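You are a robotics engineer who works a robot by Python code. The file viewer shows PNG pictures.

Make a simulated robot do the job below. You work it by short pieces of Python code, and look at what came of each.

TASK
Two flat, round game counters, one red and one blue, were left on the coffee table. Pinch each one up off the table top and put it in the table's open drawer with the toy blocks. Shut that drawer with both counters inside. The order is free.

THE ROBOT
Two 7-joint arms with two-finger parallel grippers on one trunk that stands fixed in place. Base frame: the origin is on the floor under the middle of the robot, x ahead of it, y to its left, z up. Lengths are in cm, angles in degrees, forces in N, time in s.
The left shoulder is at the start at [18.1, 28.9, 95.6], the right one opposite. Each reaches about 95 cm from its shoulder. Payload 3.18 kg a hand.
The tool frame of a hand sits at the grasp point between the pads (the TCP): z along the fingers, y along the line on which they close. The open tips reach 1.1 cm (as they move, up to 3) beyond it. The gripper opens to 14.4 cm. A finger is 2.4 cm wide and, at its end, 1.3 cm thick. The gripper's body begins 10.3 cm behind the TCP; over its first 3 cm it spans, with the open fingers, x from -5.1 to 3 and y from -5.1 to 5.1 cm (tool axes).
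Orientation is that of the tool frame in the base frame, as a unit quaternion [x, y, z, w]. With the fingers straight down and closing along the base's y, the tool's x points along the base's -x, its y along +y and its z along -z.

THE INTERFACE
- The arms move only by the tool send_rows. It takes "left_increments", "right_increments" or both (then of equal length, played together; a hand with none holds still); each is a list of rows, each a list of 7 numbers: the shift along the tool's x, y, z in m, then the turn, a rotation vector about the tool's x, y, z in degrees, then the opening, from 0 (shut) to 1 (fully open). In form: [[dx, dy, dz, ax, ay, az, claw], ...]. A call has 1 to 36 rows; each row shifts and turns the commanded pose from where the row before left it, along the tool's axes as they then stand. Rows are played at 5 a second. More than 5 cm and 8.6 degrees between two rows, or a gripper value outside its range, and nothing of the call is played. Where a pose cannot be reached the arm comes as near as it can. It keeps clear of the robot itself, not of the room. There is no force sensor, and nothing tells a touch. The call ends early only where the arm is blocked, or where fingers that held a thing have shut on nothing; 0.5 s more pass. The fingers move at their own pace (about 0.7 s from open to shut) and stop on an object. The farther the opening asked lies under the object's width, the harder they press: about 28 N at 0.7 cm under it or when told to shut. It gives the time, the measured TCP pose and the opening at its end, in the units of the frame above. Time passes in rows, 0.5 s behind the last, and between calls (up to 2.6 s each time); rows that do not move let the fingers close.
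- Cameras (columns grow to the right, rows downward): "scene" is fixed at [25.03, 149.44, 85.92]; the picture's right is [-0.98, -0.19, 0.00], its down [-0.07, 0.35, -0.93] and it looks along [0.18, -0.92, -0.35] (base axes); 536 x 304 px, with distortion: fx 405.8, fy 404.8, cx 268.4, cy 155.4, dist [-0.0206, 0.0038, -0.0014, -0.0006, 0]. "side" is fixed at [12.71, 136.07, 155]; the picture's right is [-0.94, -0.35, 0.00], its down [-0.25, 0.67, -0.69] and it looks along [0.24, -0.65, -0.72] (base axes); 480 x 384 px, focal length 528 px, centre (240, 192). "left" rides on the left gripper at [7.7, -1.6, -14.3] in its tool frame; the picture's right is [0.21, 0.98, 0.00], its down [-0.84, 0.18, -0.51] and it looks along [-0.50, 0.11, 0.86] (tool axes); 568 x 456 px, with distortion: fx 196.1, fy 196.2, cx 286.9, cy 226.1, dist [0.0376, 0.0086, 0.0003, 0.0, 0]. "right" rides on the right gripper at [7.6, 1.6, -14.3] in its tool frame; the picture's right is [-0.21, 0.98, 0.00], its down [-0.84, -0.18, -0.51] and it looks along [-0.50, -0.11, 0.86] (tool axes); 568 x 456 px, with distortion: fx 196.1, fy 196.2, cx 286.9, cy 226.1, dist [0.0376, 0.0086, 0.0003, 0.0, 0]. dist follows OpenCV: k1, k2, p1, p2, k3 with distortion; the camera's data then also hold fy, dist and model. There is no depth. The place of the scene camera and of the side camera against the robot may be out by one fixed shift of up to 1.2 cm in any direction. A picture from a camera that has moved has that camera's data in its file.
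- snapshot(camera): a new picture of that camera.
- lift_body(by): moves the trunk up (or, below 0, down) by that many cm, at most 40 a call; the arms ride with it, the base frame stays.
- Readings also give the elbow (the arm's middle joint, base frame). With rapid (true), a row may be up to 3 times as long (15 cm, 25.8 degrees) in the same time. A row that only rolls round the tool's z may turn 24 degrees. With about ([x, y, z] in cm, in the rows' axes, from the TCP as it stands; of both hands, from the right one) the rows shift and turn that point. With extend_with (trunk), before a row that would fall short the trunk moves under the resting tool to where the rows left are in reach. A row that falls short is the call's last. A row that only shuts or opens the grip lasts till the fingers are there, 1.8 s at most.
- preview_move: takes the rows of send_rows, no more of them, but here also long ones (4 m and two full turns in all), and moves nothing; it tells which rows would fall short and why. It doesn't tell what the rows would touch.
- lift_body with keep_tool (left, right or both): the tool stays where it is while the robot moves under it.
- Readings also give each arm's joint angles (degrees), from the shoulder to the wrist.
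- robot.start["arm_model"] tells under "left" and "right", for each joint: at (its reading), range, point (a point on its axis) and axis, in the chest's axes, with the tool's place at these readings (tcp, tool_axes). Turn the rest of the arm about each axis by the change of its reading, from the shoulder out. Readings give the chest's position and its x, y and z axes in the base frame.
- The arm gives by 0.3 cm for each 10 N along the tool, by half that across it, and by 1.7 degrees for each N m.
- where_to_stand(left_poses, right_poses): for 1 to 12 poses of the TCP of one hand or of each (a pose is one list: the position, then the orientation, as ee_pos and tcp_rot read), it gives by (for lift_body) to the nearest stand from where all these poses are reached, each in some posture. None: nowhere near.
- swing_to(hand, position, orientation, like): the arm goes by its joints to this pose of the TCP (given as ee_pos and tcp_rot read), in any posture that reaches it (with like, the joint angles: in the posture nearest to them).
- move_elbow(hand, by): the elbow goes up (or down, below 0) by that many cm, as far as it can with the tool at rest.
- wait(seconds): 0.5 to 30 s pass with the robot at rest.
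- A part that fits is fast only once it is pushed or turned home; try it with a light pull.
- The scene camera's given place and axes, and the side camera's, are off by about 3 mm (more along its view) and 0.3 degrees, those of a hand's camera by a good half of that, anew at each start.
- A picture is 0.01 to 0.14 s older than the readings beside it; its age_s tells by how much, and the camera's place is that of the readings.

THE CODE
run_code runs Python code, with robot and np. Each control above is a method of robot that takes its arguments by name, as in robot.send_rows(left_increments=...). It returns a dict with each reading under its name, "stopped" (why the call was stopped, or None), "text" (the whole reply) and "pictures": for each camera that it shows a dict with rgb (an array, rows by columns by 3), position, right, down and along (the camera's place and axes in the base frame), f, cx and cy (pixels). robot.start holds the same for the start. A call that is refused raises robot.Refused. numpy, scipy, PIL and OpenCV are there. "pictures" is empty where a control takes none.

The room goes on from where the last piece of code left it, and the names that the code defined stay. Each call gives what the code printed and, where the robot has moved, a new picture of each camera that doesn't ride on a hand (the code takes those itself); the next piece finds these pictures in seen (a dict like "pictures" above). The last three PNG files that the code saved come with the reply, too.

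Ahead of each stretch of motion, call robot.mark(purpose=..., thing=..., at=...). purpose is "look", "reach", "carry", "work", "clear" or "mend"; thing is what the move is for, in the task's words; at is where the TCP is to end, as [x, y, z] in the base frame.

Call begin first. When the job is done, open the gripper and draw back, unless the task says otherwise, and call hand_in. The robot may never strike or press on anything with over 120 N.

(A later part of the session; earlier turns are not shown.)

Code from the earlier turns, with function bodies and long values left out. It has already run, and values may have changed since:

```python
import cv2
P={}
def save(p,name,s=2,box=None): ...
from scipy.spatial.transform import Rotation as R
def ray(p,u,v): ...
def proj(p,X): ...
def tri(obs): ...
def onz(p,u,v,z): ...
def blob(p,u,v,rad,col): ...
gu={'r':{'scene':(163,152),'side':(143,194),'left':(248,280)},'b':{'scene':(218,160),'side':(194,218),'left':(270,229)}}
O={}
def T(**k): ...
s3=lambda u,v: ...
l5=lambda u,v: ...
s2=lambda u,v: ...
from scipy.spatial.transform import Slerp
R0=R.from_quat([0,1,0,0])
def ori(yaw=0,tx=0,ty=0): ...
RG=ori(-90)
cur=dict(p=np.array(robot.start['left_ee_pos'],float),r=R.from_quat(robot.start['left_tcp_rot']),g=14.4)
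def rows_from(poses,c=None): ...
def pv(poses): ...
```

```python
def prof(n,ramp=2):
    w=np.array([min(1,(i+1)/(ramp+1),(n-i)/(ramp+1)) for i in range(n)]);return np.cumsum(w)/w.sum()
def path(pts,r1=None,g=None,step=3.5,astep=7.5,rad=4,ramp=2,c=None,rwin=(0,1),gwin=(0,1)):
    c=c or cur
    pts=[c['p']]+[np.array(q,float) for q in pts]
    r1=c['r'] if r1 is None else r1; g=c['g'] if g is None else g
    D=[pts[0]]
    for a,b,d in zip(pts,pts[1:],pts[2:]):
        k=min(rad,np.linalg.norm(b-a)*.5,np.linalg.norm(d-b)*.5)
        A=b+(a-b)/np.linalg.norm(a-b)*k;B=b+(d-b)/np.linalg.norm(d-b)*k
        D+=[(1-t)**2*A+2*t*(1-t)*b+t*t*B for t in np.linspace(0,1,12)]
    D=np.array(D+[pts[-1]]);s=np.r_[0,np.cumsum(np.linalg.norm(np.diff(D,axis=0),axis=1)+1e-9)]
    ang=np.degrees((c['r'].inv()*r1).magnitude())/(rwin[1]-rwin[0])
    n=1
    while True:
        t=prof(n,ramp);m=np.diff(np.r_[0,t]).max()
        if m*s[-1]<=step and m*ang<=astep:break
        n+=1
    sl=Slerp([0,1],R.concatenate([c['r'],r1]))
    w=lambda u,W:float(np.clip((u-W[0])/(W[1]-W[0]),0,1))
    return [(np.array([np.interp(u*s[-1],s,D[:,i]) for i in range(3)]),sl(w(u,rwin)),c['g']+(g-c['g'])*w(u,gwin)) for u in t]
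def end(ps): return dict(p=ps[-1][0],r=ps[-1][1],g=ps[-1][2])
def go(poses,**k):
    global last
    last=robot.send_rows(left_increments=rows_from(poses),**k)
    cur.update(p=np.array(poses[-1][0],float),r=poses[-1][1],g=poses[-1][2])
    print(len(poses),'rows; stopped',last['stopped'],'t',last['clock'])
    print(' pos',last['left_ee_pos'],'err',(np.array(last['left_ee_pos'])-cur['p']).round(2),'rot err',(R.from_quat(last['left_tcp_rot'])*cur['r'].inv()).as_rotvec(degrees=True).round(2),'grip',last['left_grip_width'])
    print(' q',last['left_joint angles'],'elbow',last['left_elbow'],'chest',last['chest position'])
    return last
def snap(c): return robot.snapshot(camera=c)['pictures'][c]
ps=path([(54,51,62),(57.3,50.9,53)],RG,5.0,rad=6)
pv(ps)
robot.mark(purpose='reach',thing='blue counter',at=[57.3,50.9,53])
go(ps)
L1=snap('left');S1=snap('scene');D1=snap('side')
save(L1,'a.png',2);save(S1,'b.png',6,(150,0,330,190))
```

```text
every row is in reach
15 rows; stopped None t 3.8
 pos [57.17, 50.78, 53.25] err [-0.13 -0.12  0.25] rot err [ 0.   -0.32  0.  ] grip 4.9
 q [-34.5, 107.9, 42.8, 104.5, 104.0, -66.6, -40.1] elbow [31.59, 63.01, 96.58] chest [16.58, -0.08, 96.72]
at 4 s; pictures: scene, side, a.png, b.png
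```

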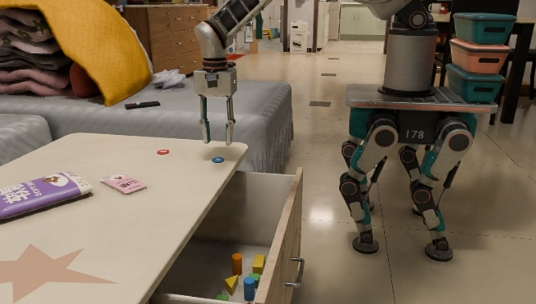

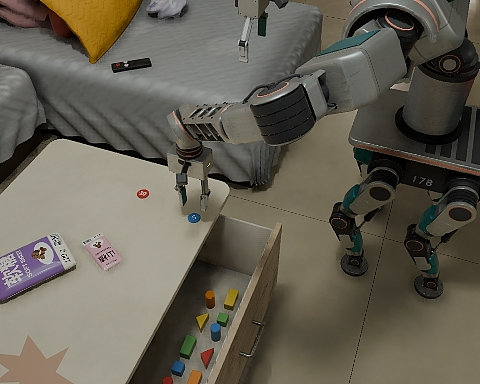

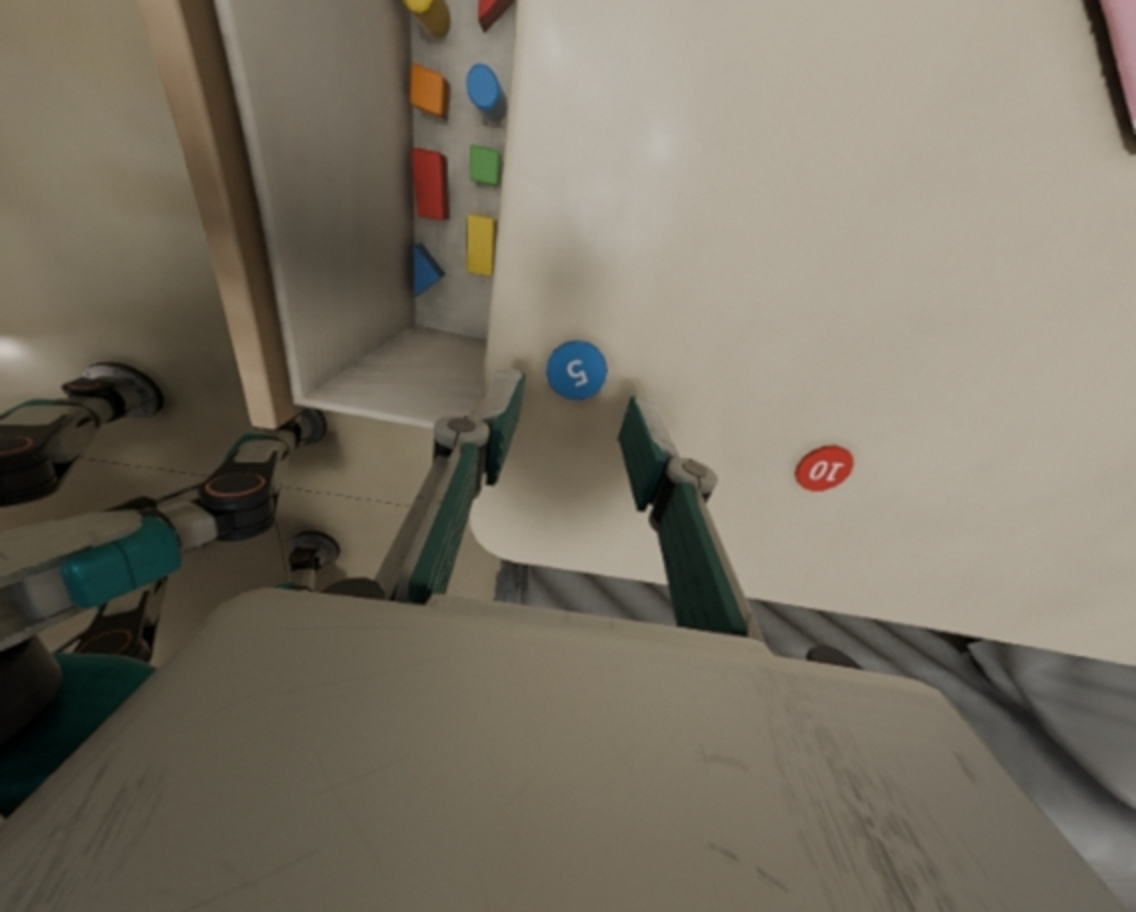

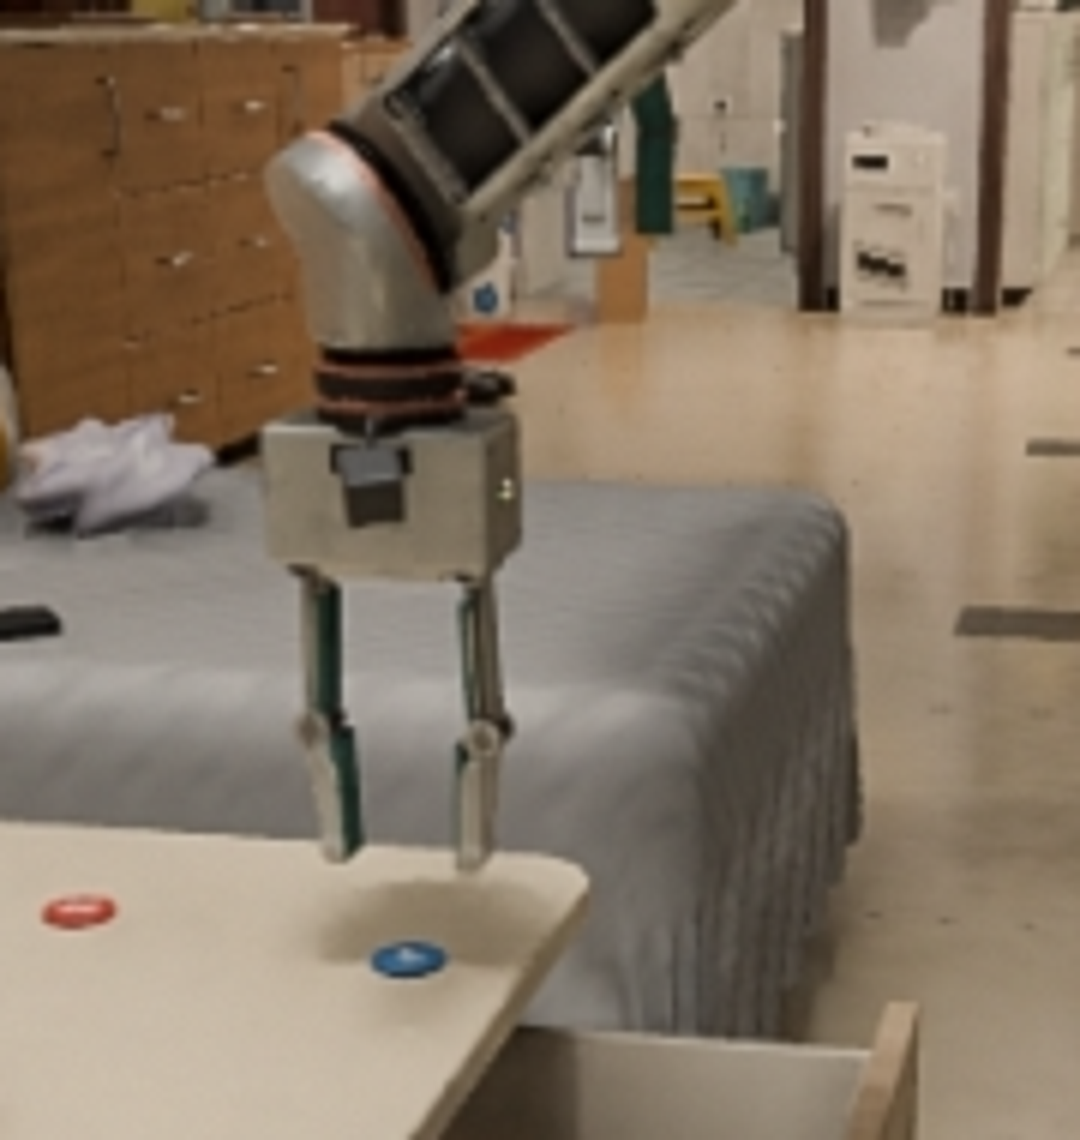

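```python
R1=snap('right')
ob=blob(L1,288,185,22,'b');orr=blob(L1,412,234,22,'r');print(ob,orr)
for col,o in (('b',ob),('r',orr)):
    print(col,'L0L1',tri([(P['left'],*O[col]['left']),(L1,*o[0])]),'\n L1R',tri([(P['right'],*O[col]['right']),(L1,*o[0])]),'\n all3',tri([(P['left'],*O[col]['left']),(P['right'],*O[col]['right']),(L1,*o[0])]))
    print(onz(L1,*o[0],45.3),onz(L1,*o[0],45.6))
u,v=ob[0];print('diam',np.linalg.norm(onz(L1,u-ob[1][0]/2,v,45.4)-onz(L1,u+ob[1][0]/2,v,45.4)))
print(robot.snapshot(camera='left')['text'])
save(L1,'a.png',10,(220,155,360,265));save(S1,'b.png',16,(190,110,250,170));save(R1,'c.png',8,(440,0,568,130))
```

```text
((287.9947261810303, 184.6546115875244), (29.525896072387695, 30.335390090942383, 89.92625427246094)) ((411.93603897094727, 233.91821479797363), (20.955482482910156, 30.448516845703125, 65.64822387695312))
b L0L1 (array([57.43920127, 50.89845991, 44.64727286]), [0.09, 0.09]) 
 L1R (array([57.36865492, 51.24454418, 45.47571319]), [0.05, 0.05]) 
 all3 (array([57.28714268, 51.06961764, 45.37693651]), [0.33, 0.23, 0.15])
[57.33648285 51.19261789 45.3       ] [57.31230205 51.29044977 45.6       ]
r L0L1 (array([75.52447017, 47.53495828, 44.42576079]), [0.01, 0.01]) 
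 L1R (array([74.86137166, 47.98114333, 45.40022524]), [0.15, 0.15]) 
 all3 (array([74.78950394, 47.81997556, 45.3655289 ]), [0.3, 0.27, 0.15])
[74.75121642 47.9544135  45.3       ] [74.48999296 48.09632257 45.6       ]
diam 3.4037444697778705
taken
at 4 s; pictures: a.png, b.png, c.png
```

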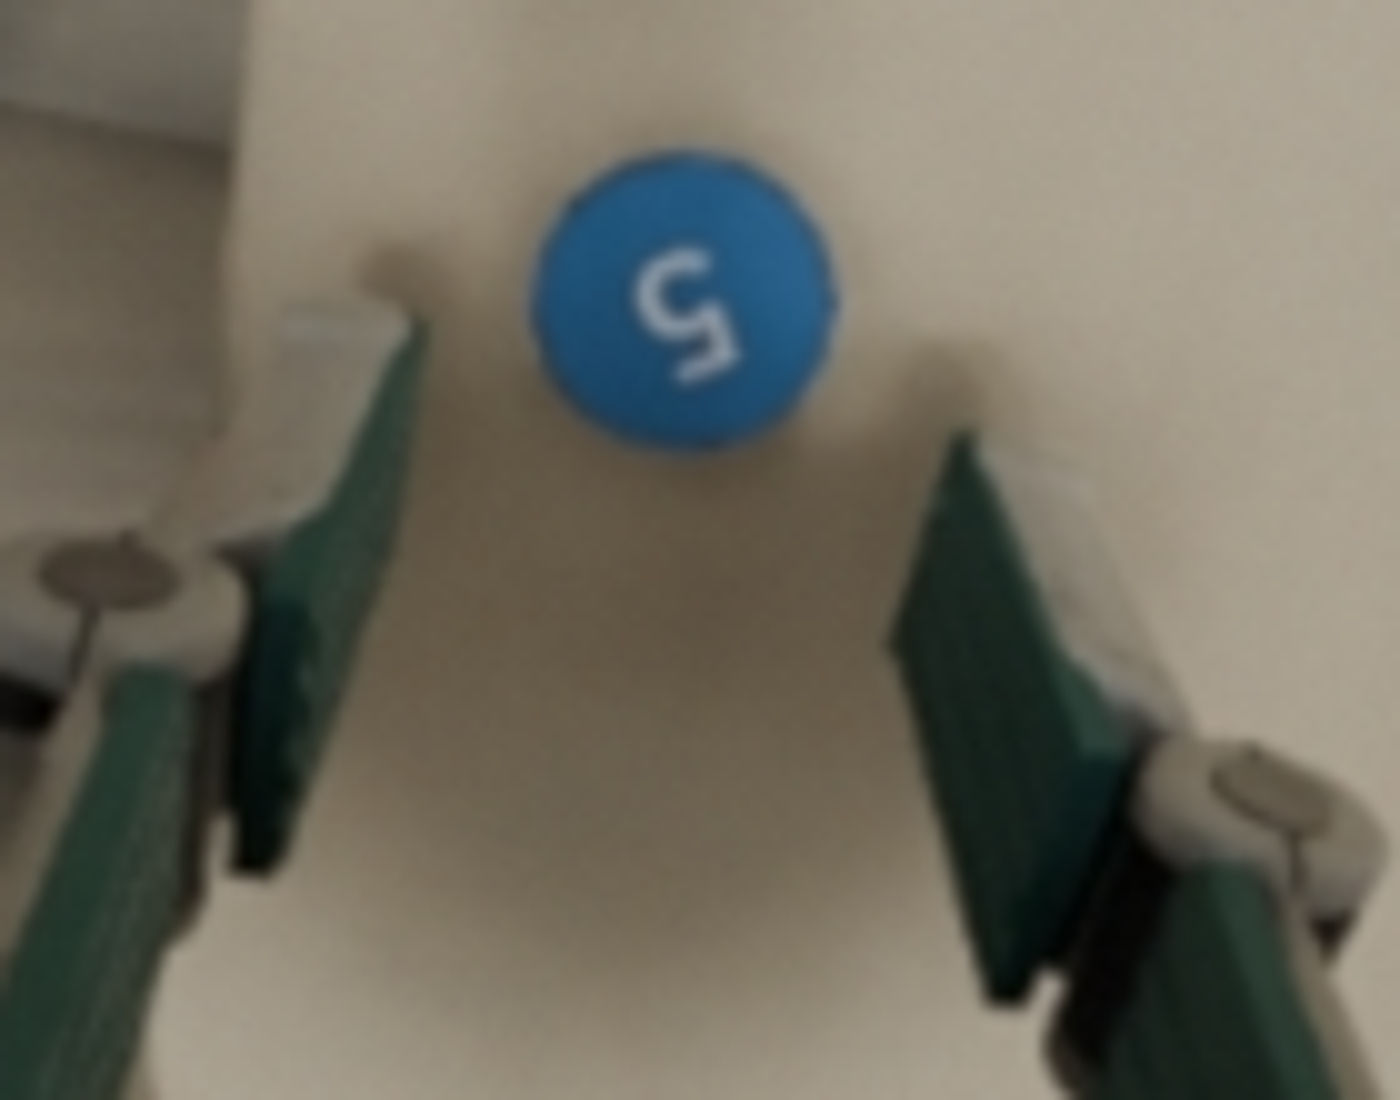

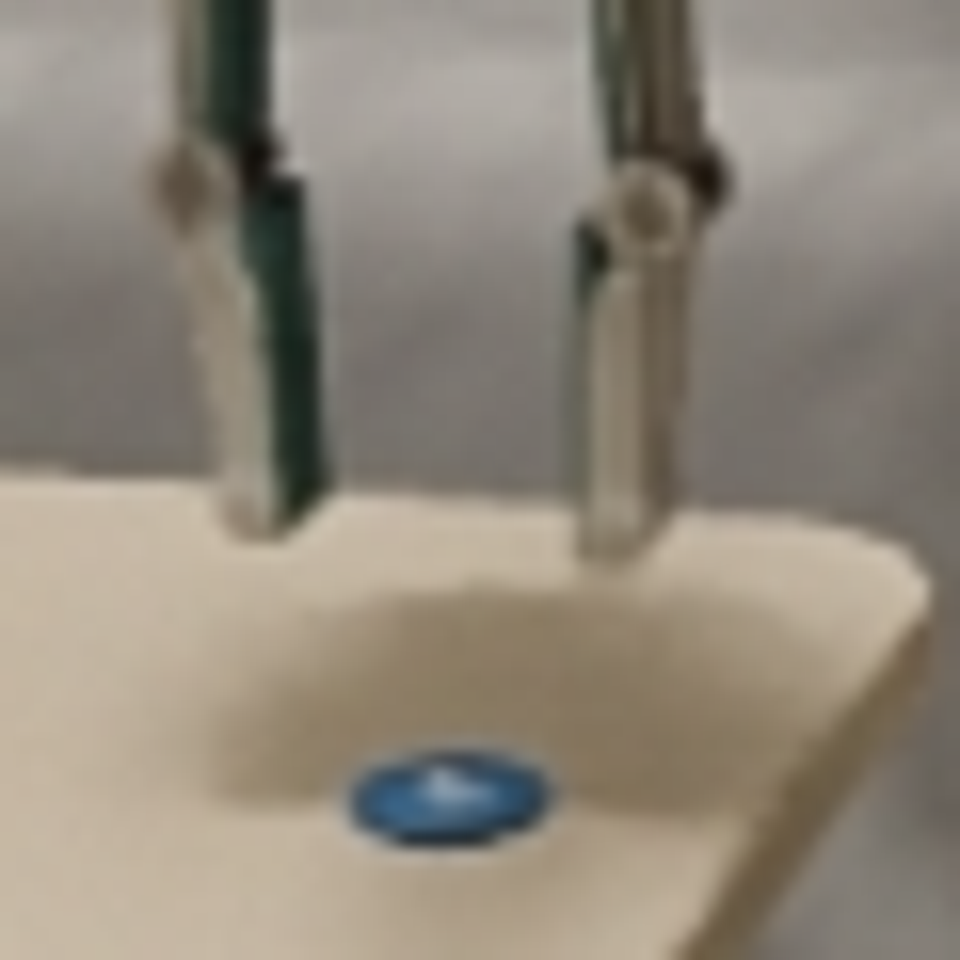

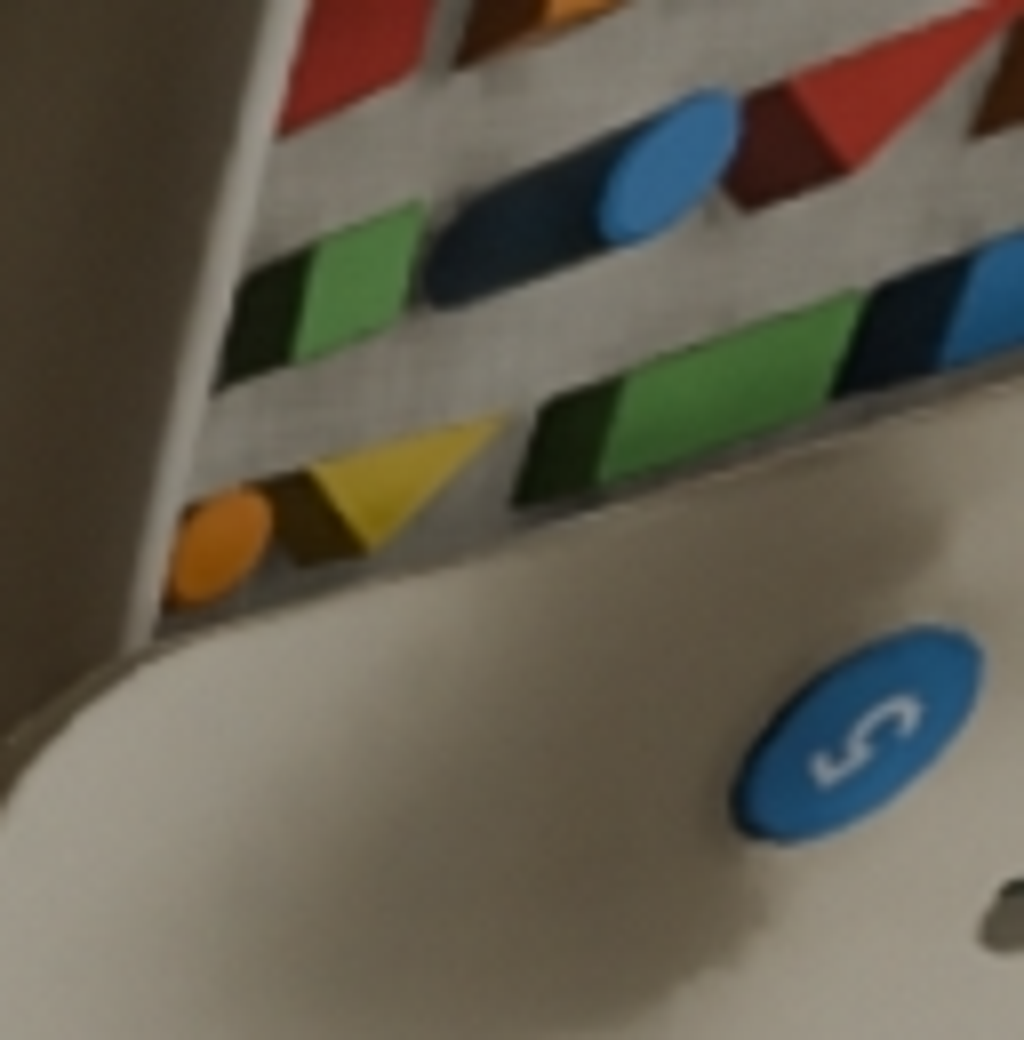

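```python
def cr(s,x0,y0): return lambda u,v:((u+.5)/s-.5+x0,(v+.5)/s-.5+y0)
a=cr(10,220,155);b=cr(16,190,110)
def tcp_from_cam(L):
    c0=P['left'];M0=np.stack([c0['right'],c0['down'],c0['along']],1);M=np.stack([L['right'],L['down'],L['along']],1)
    dR=R.from_matrix(M@M0.T)
    return L['position']+dR.apply(np.array(robot.start['left_ee_pos'])-c0['position']),dR*R.from_quat(robot.start['left_tcp_rot'])
tp,tr=tcp_from_cam(L1);print(tp,(tr*RG.inv()).as_rotvec(degrees=True))
for dz in (1.5,2,2.5,3):
    print(dz,[tr.inv().apply(onz(L1,*a(*uv),tp[2]-dz)-tp).round(2) for uv in [(430,318),(398,530),(958,425),(887,640)]])
def ony(p,u,v,y):
    o,r=ray(p,u,v);return o+r*(y-o[1])/r[1]
def onx(p,u,v,x):
    o,r=ray(p,u,v);return o+r*(x-o[0])/r[0]
print('scene tips',ony(S1,*b(280,542),tp[1]+1.2),ony(S1,*b(582,568),tp[1]+1.2),'counter',ony(S1,*b(451,799),51.15))
```

```text
[57.31549975 50.5616811  52.97149242] [ 0.16949356 -0.29905265 -0.06914188]
1.5 [array([ 2.05, -2.54,  1.49]), array([ 0.06, -2.53,  1.49]), array([2.05, 2.06, 1.52]), array([-0.11,  2.01,  1.51])]
2 [array([ 1.87, -2.57,  1.99]), array([-0.18, -2.56,  1.99]), array([1.87, 2.17, 2.02]), array([-0.36,  2.13,  2.01])]
2.5 [array([ 1.68, -2.59,  2.49]), array([-0.43, -2.58,  2.49]), array([1.69, 2.29, 2.52]), array([-0.61,  2.25,  2.51])]
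3 [array([ 1.5 , -2.62,  2.99]), array([-0.68, -2.61,  2.98]), array([1.5 , 2.41, 3.02]), array([-0.86,  2.36,  3.01])]
scene tips [60.57506239 51.7616811  50.39396225] [55.33551483 51.7616811  50.28117308] counter [58.00493913 51.15       45.72389354]
at 4 s; pictures: none, as the robot has not moved
```

```python
robot.mark(purpose='reach',thing='blue counter',at=[57.4,51.2,48.25])
p0=cur['p'].copy();p1=np.array([57.4,51.2,48.25])
go([(p0+(p1-p0)*t,RG,5.0) for t in (.15,.42,.68,.86,.96,1)])
L2=snap('left');S2=snap('scene');R2=snap('right')
tp,tr=tcp_from_cam(L2);print(tp,(tr*RG.inv()).as_rotvec(degrees=True))
u,v=proj(L2,[57.33,51.2,45.35])[0];ob2=blob(L2,u,v,23,'b');print(u,v,ob2,tri([(L1,*ob[0]),(L2,*ob2[0])]))
save(L2,'a.png',10,(220,155,360,265));save(S2,'b.png',16,(190,120,250,180));save(R2,'c.png',8,(440,20,568,150))
```

```text
6 rows; stopped None t 5.3
 pos [57.38, 51.1, 48.51] err [-0.02 -0.1   0.26] rot err [ 0.08 -0.24 -0.  ] grip 4.9
 q [-41.1, 112.2, 41.7, 99.3, 101.4, -57.7, -42.9] elbow [33.78, 61.74, 95.23] chest [16.58, -0.08, 96.72]
[57.55145695 50.89462526 48.36453683] [ 0.05615808 -0.21854124 -0.02405391]
285.35197953151794 203.11409049981154 ((286.3137397766113, 203.37029647827148), (33.742801666259766, 36.48345947265625, 90.98236846923828)) (array([57.35814768, 51.29109   , 45.58823257]), [0.05, 0.05])
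at 5 s; pictures: scene, side, a.png, b.png, c.png
```

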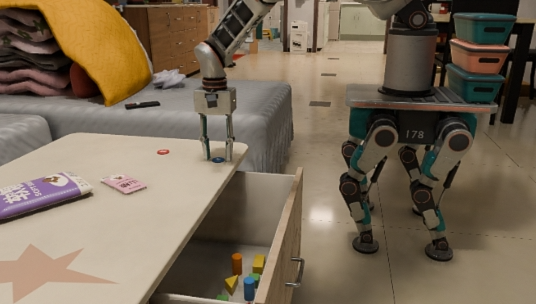

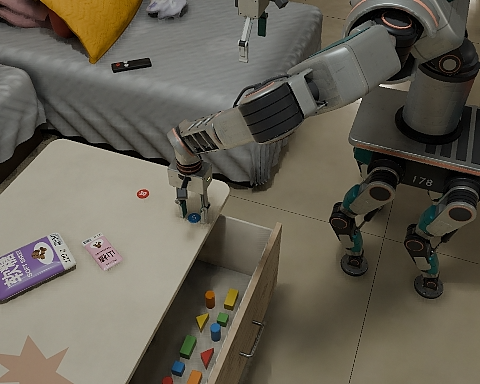

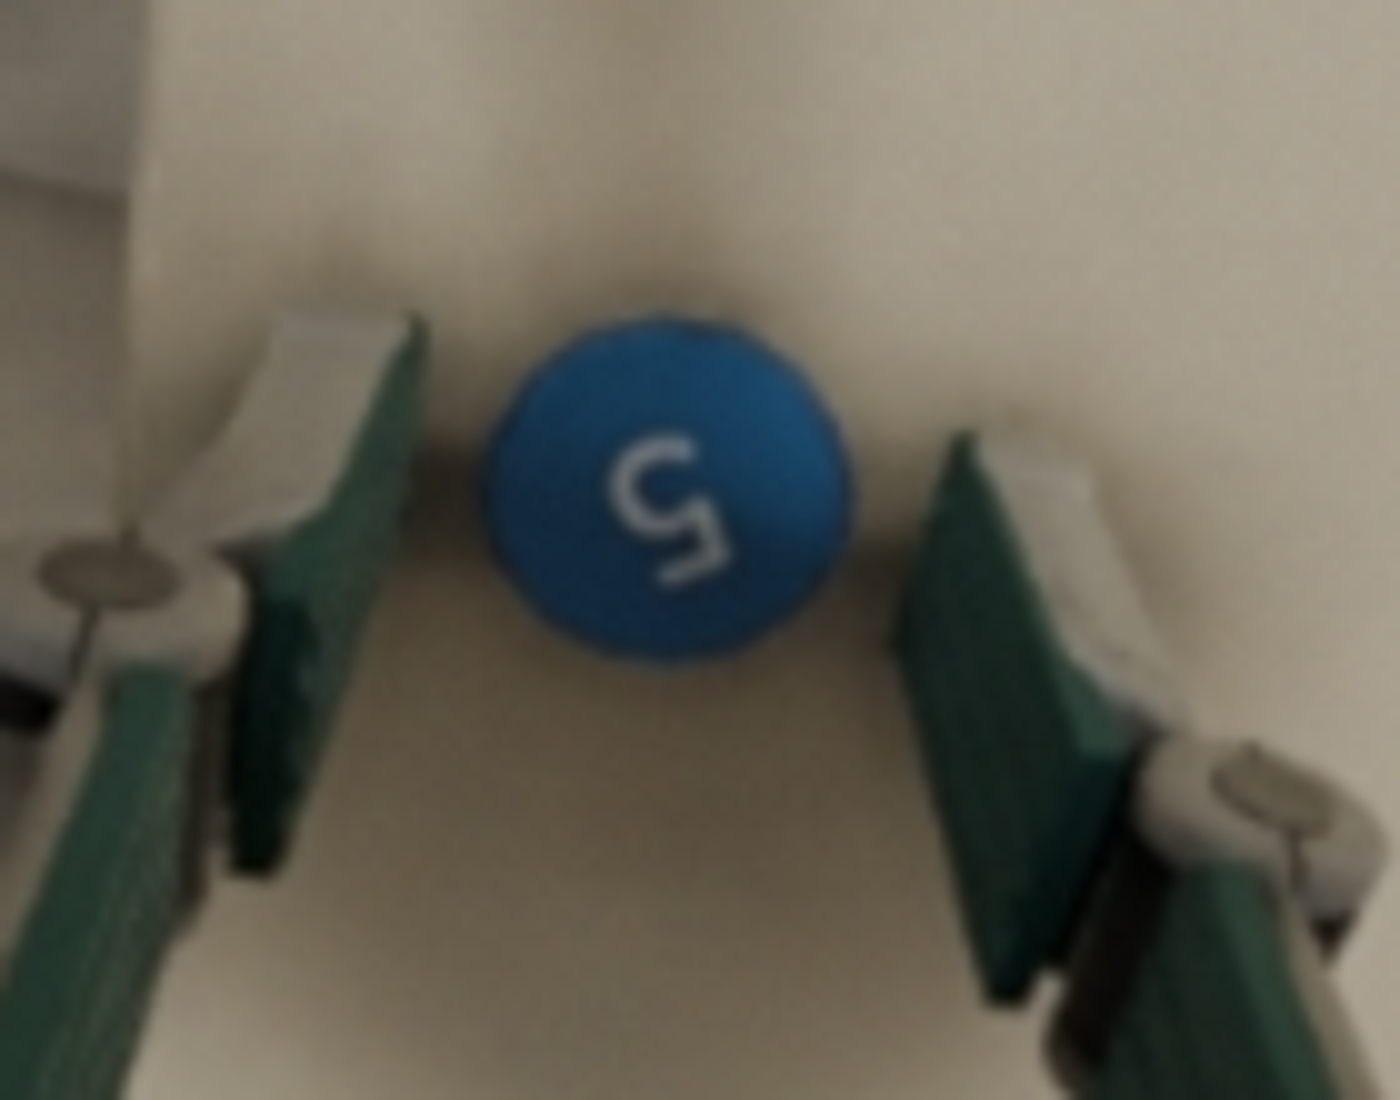

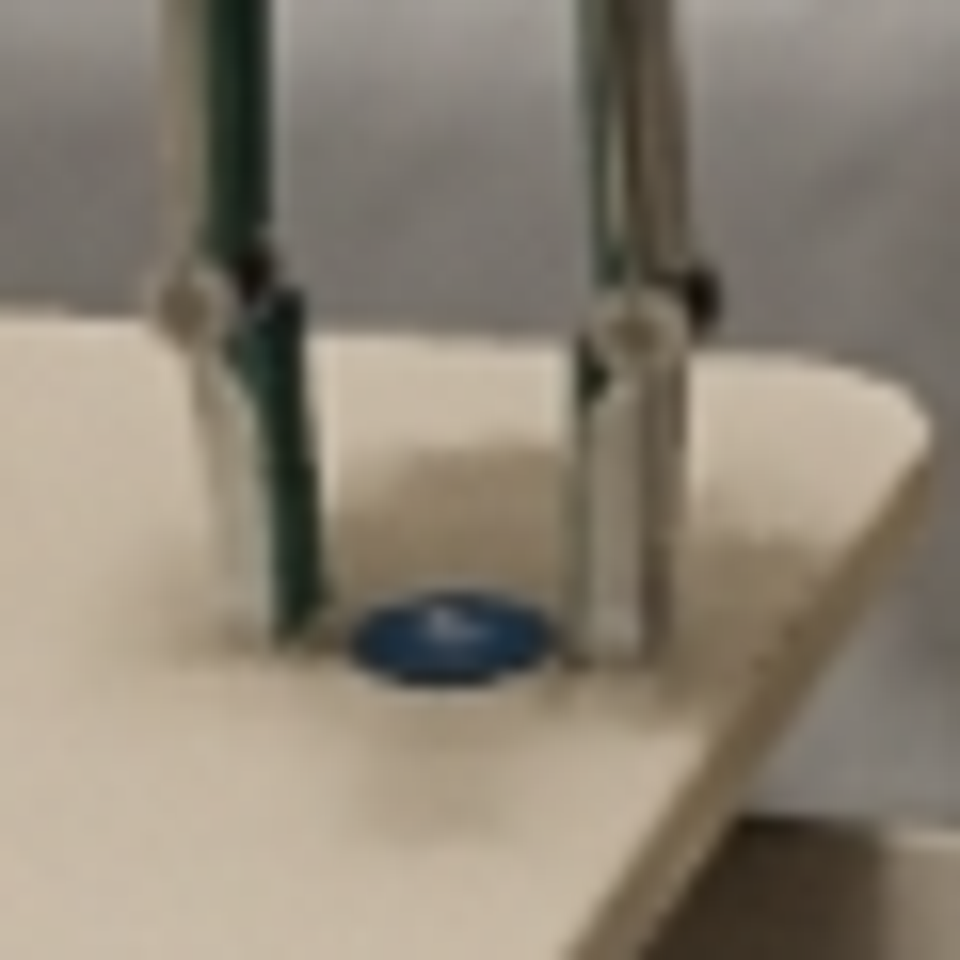

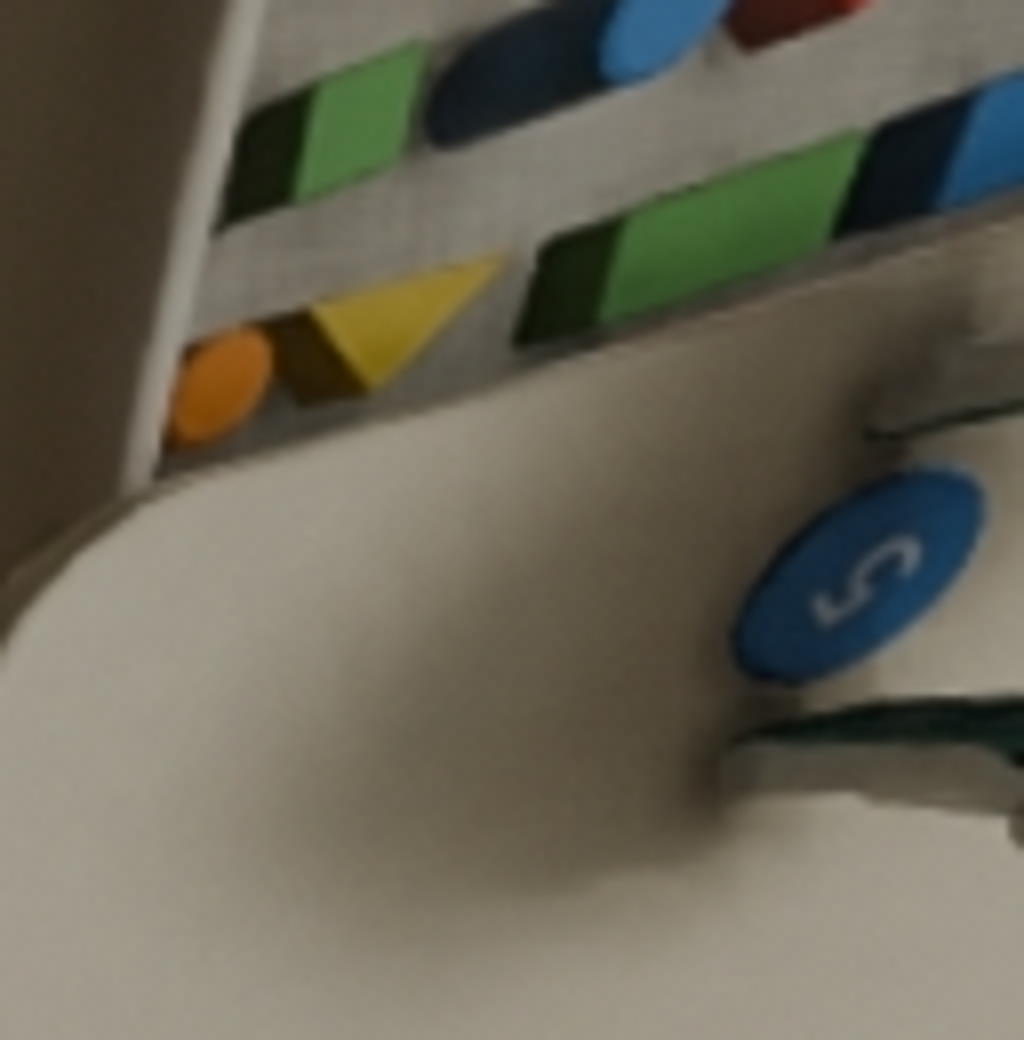

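```python
c=cr(8,440,20);b=cr(16,190,120)
print('counter',tri([(L2,*a(668,489)),(R2,*c(859,576))]))
print('tipA',tri([(L2,*a(398,530)),(R2,*c(868,438))]))
print('tipB',tri([(L2,*a(889,643)),(R2,*c(730,742))]))
print('scene tips',ony(S2,*b(280,650),52.3),ony(S2,*b(582,668),52.3),'counter',ony(S2,*b(452,639),51.15))
print('knuckle drop',ony(S1,*cr(16,190,110)(647,213),52.1),ony(S2,*b(638,333),52.4))
print(cur, robot.snapshot(camera='left').keys())
```

```text
counter (array([57.42194308, 51.22990351, 45.45495281]), [0.0, 0.0])
tipA (array([54.92151542, 50.26837333, 45.45576507]), [0.04, 0.04])
tipB (array([60.00499818, 50.08030253, 45.5322308 ]), [0.09, 0.09])
scene tips [60.65173491 52.3        45.76821017] [55.3484497  52.3        45.84007711] counter [57.98716577 51.15       45.72521615]
knuckle drop [53.90177502 52.1        56.58157374] [54.13249061 52.4        51.88490296]
{'p': array([57.4 , 51.2 , 48.25]), 'r': Rotation.from_matrix(array([[-2.22044605e-16,  1.00000000e+00,  0.00000000e+00],
                            [ 1.00000000e+00,  2.22044605e-16,  0.00000000e+00],
                            [ 0.00000000e+00,  0.00000000e+00, -1.00000000e+00]])), 'g': 5.0} dict_keys(['stopped', 'text', 'taken', 'pictures'])
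at 5 s; pictures: none, as the robot has not moved
```

```python
robot.mark(purpose='reach',thing='blue counter',at=[57.4,51.2,48.05])
p1=np.array([57.4,51.2,48.05])
go([(p1,RG,5.0),(p1,RG,4.2),(p1,RG,3.4),(p1,RG,2.6)])
L3=snap('left');S3=snap('scene');R3=snap('right')
tp,tr=tcp_from_cam(L3);print(tp,(tr*RG.inv()).as_rotvec(degrees=True))
save(L3,'a.png',10,(220,155,360,265));save(S3,'b.png',16,(190,120,250,180));save(L1,'c.png',6,(90,0,290,240))
```

```text
4 rows; stopped None t 6.4
 pos [57.38, 51.12, 48.2] err [-0.02 -0.08  0.15] rot err [ 0.08 -0.24 -0.  ] grip 3.56
 q [-41.4, 112.4, 41.6, 99.2, 101.2, -57.3, -42.9] elbow [34.25, 61.81, 95.23] chest [16.58, -0.08, 96.72]
[57.42768763 51.02747616 48.10617612] [ 0.18659849 -0.20079301 -0.01938707]
at 6 s; pictures: scene, side, a.png, b.png, c.png
```

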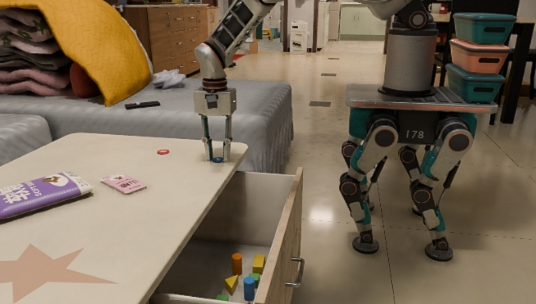

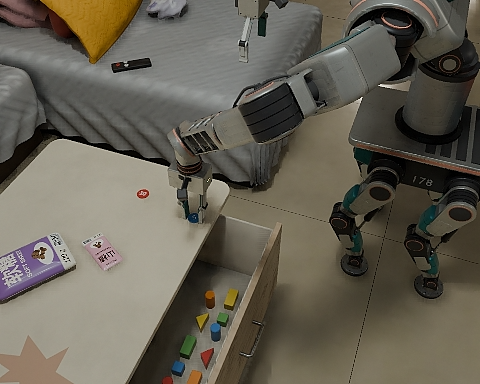

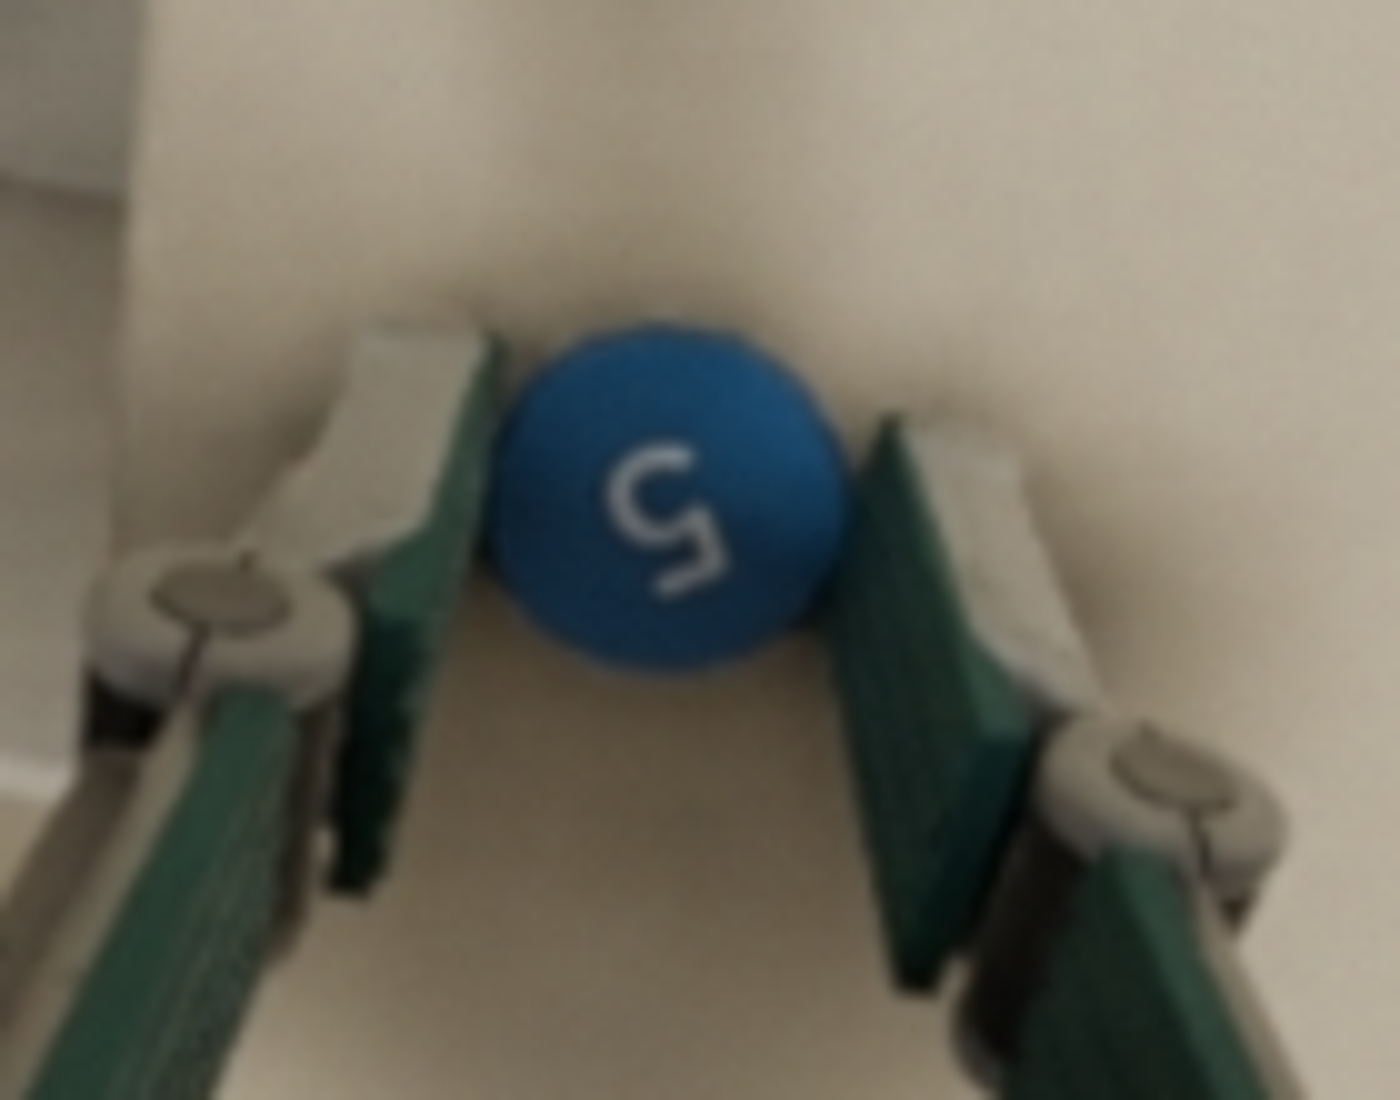

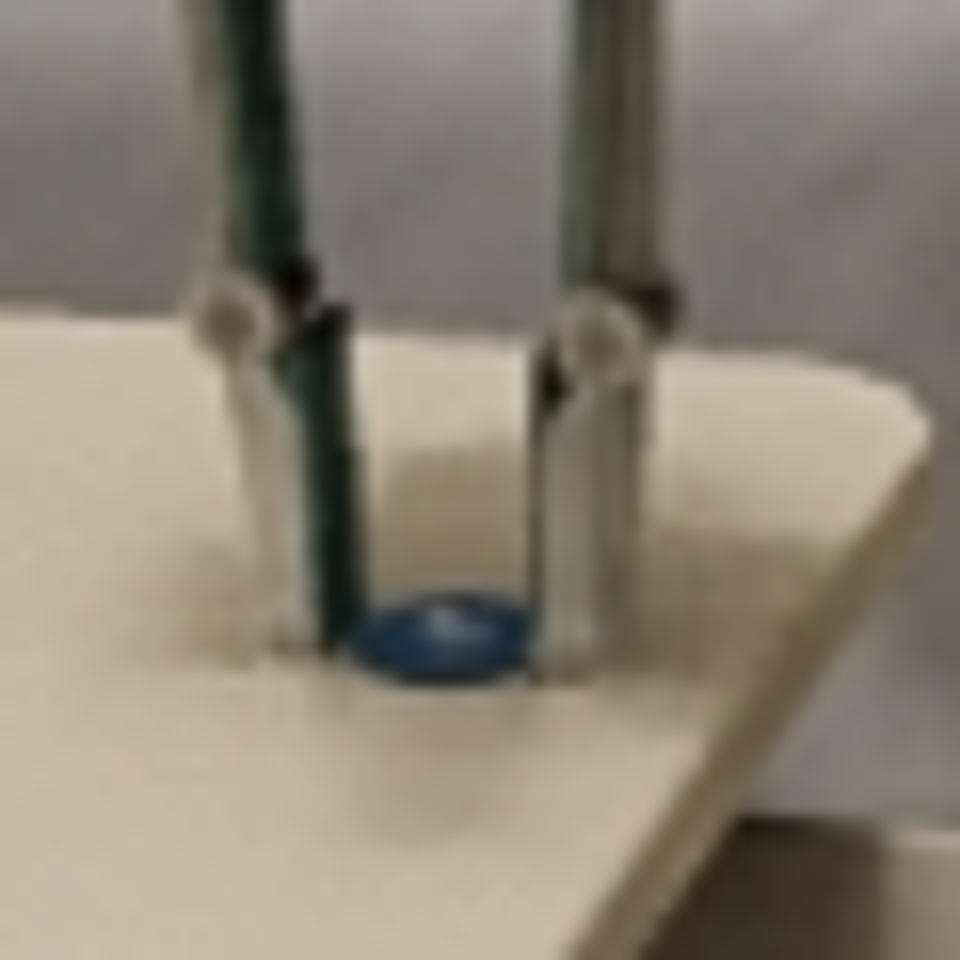

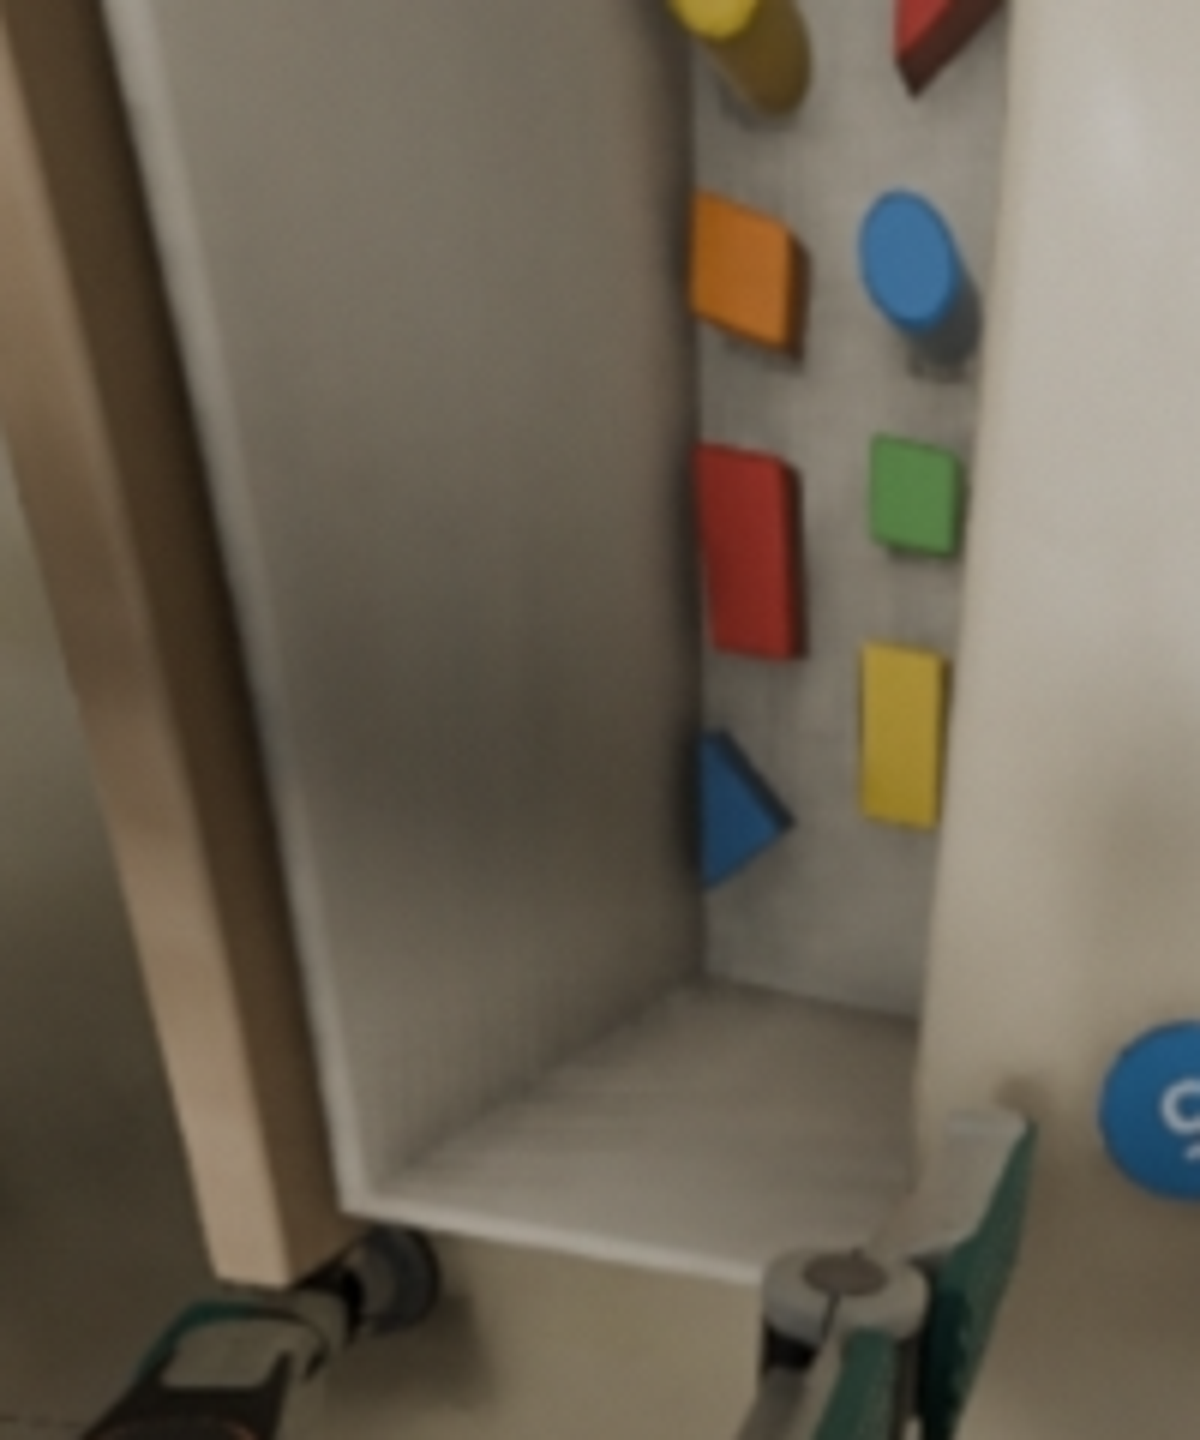

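```python
d=cr(6,90,0)
print('front top inner',tri([(L1,*d(287,1287)),(P['left'],*l5(178,143))]))
print('front top outer',tri([(L1,*d(217,1277)),(P['left'],*l5(181,97))]))
print('box outer corner',tri([(L1,*d(342,1213)),(P['left'],*l5(218,158))]))
print('yellow',tri([(L1,*d(902,737)),(P['left'],*l5(447,330))]))
print('blue cyl',tri([(L1,*d(908,258)),(P['left'],*l5(637,380))]))
print('inner top',[onz(L1,*d(372,1192),z).round(2) for z in(36,37,38)],'floor corner',[onz(L1,*d(703,975),z).round(2) for z in (12,13,14)])
print('table edge',[onz(L1,*d(*uv),45.2).round(2) for uv in [(1003,50),(962,600),(917,1100)]])
robot.mark(purpose='carry',thing='blue counter',at=[44.5,49.5,47])
ps=path([(57.4,51.2,52.5),(44.5,49.5,52.5),(44.5,49.5,47)],step=2.6,rad=4,ramp=3)
go(ps)
L4=snap('left');S4=snap('scene');R4=snap('right')
save(L4,'a.png',4,(150,50,430,310));save(S4,'b.png',6,(170,20,350,220));save(R4,'c.png',5,(368,0,568,200))
```

```text
front top inner (array([36.36771715, 40.00072754, 39.97051533]), [0.05, 0.05])
front top outer (array([34.80607826, 39.99769885, 40.00987587]), [0.03, 0.03])
box outer corner (array([36.69727835, 41.25709831, 38.00011442]), [0.07, 0.07])
yellow (array([45.60268194, 53.34079712, 14.53483658]), [0.16, 0.16])
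blue cyl (array([45.47041623, 66.33091024, 17.92364869]), [0.2, 0.2])
inner top [array([36.26, 41.  , 36.  ]), array([36.87, 41.56, 37.  ]), array([37.49, 42.11, 38.  ])] floor corner [array([37.1 , 41.84, 12.  ]), array([37.43, 42.14, 13.  ]), array([37.77, 42.44, 14.  ])]
table edge [array([52.07, 64.16, 45.2 ]), array([52.13, 58.4 , 45.2 ]), array([52.15, 50.26, 45.2 ])]
12 rows; stopped None t 9.3
 pos [44.55, 49.35, 47.02] err [ 0.05 -0.15  0.02] rot err [ 0.08 -0.24 -0.  ] grip 3.56
 q [-36.9, 96.0, 32.5, 119.5, 81.1, -59.9, -30.1] elbow [24.35, 64.84, 94.05] chest [16.55, -0.08, 96.77]
at 9 s; pictures: scene, side, a.png, b.png, c.png
```

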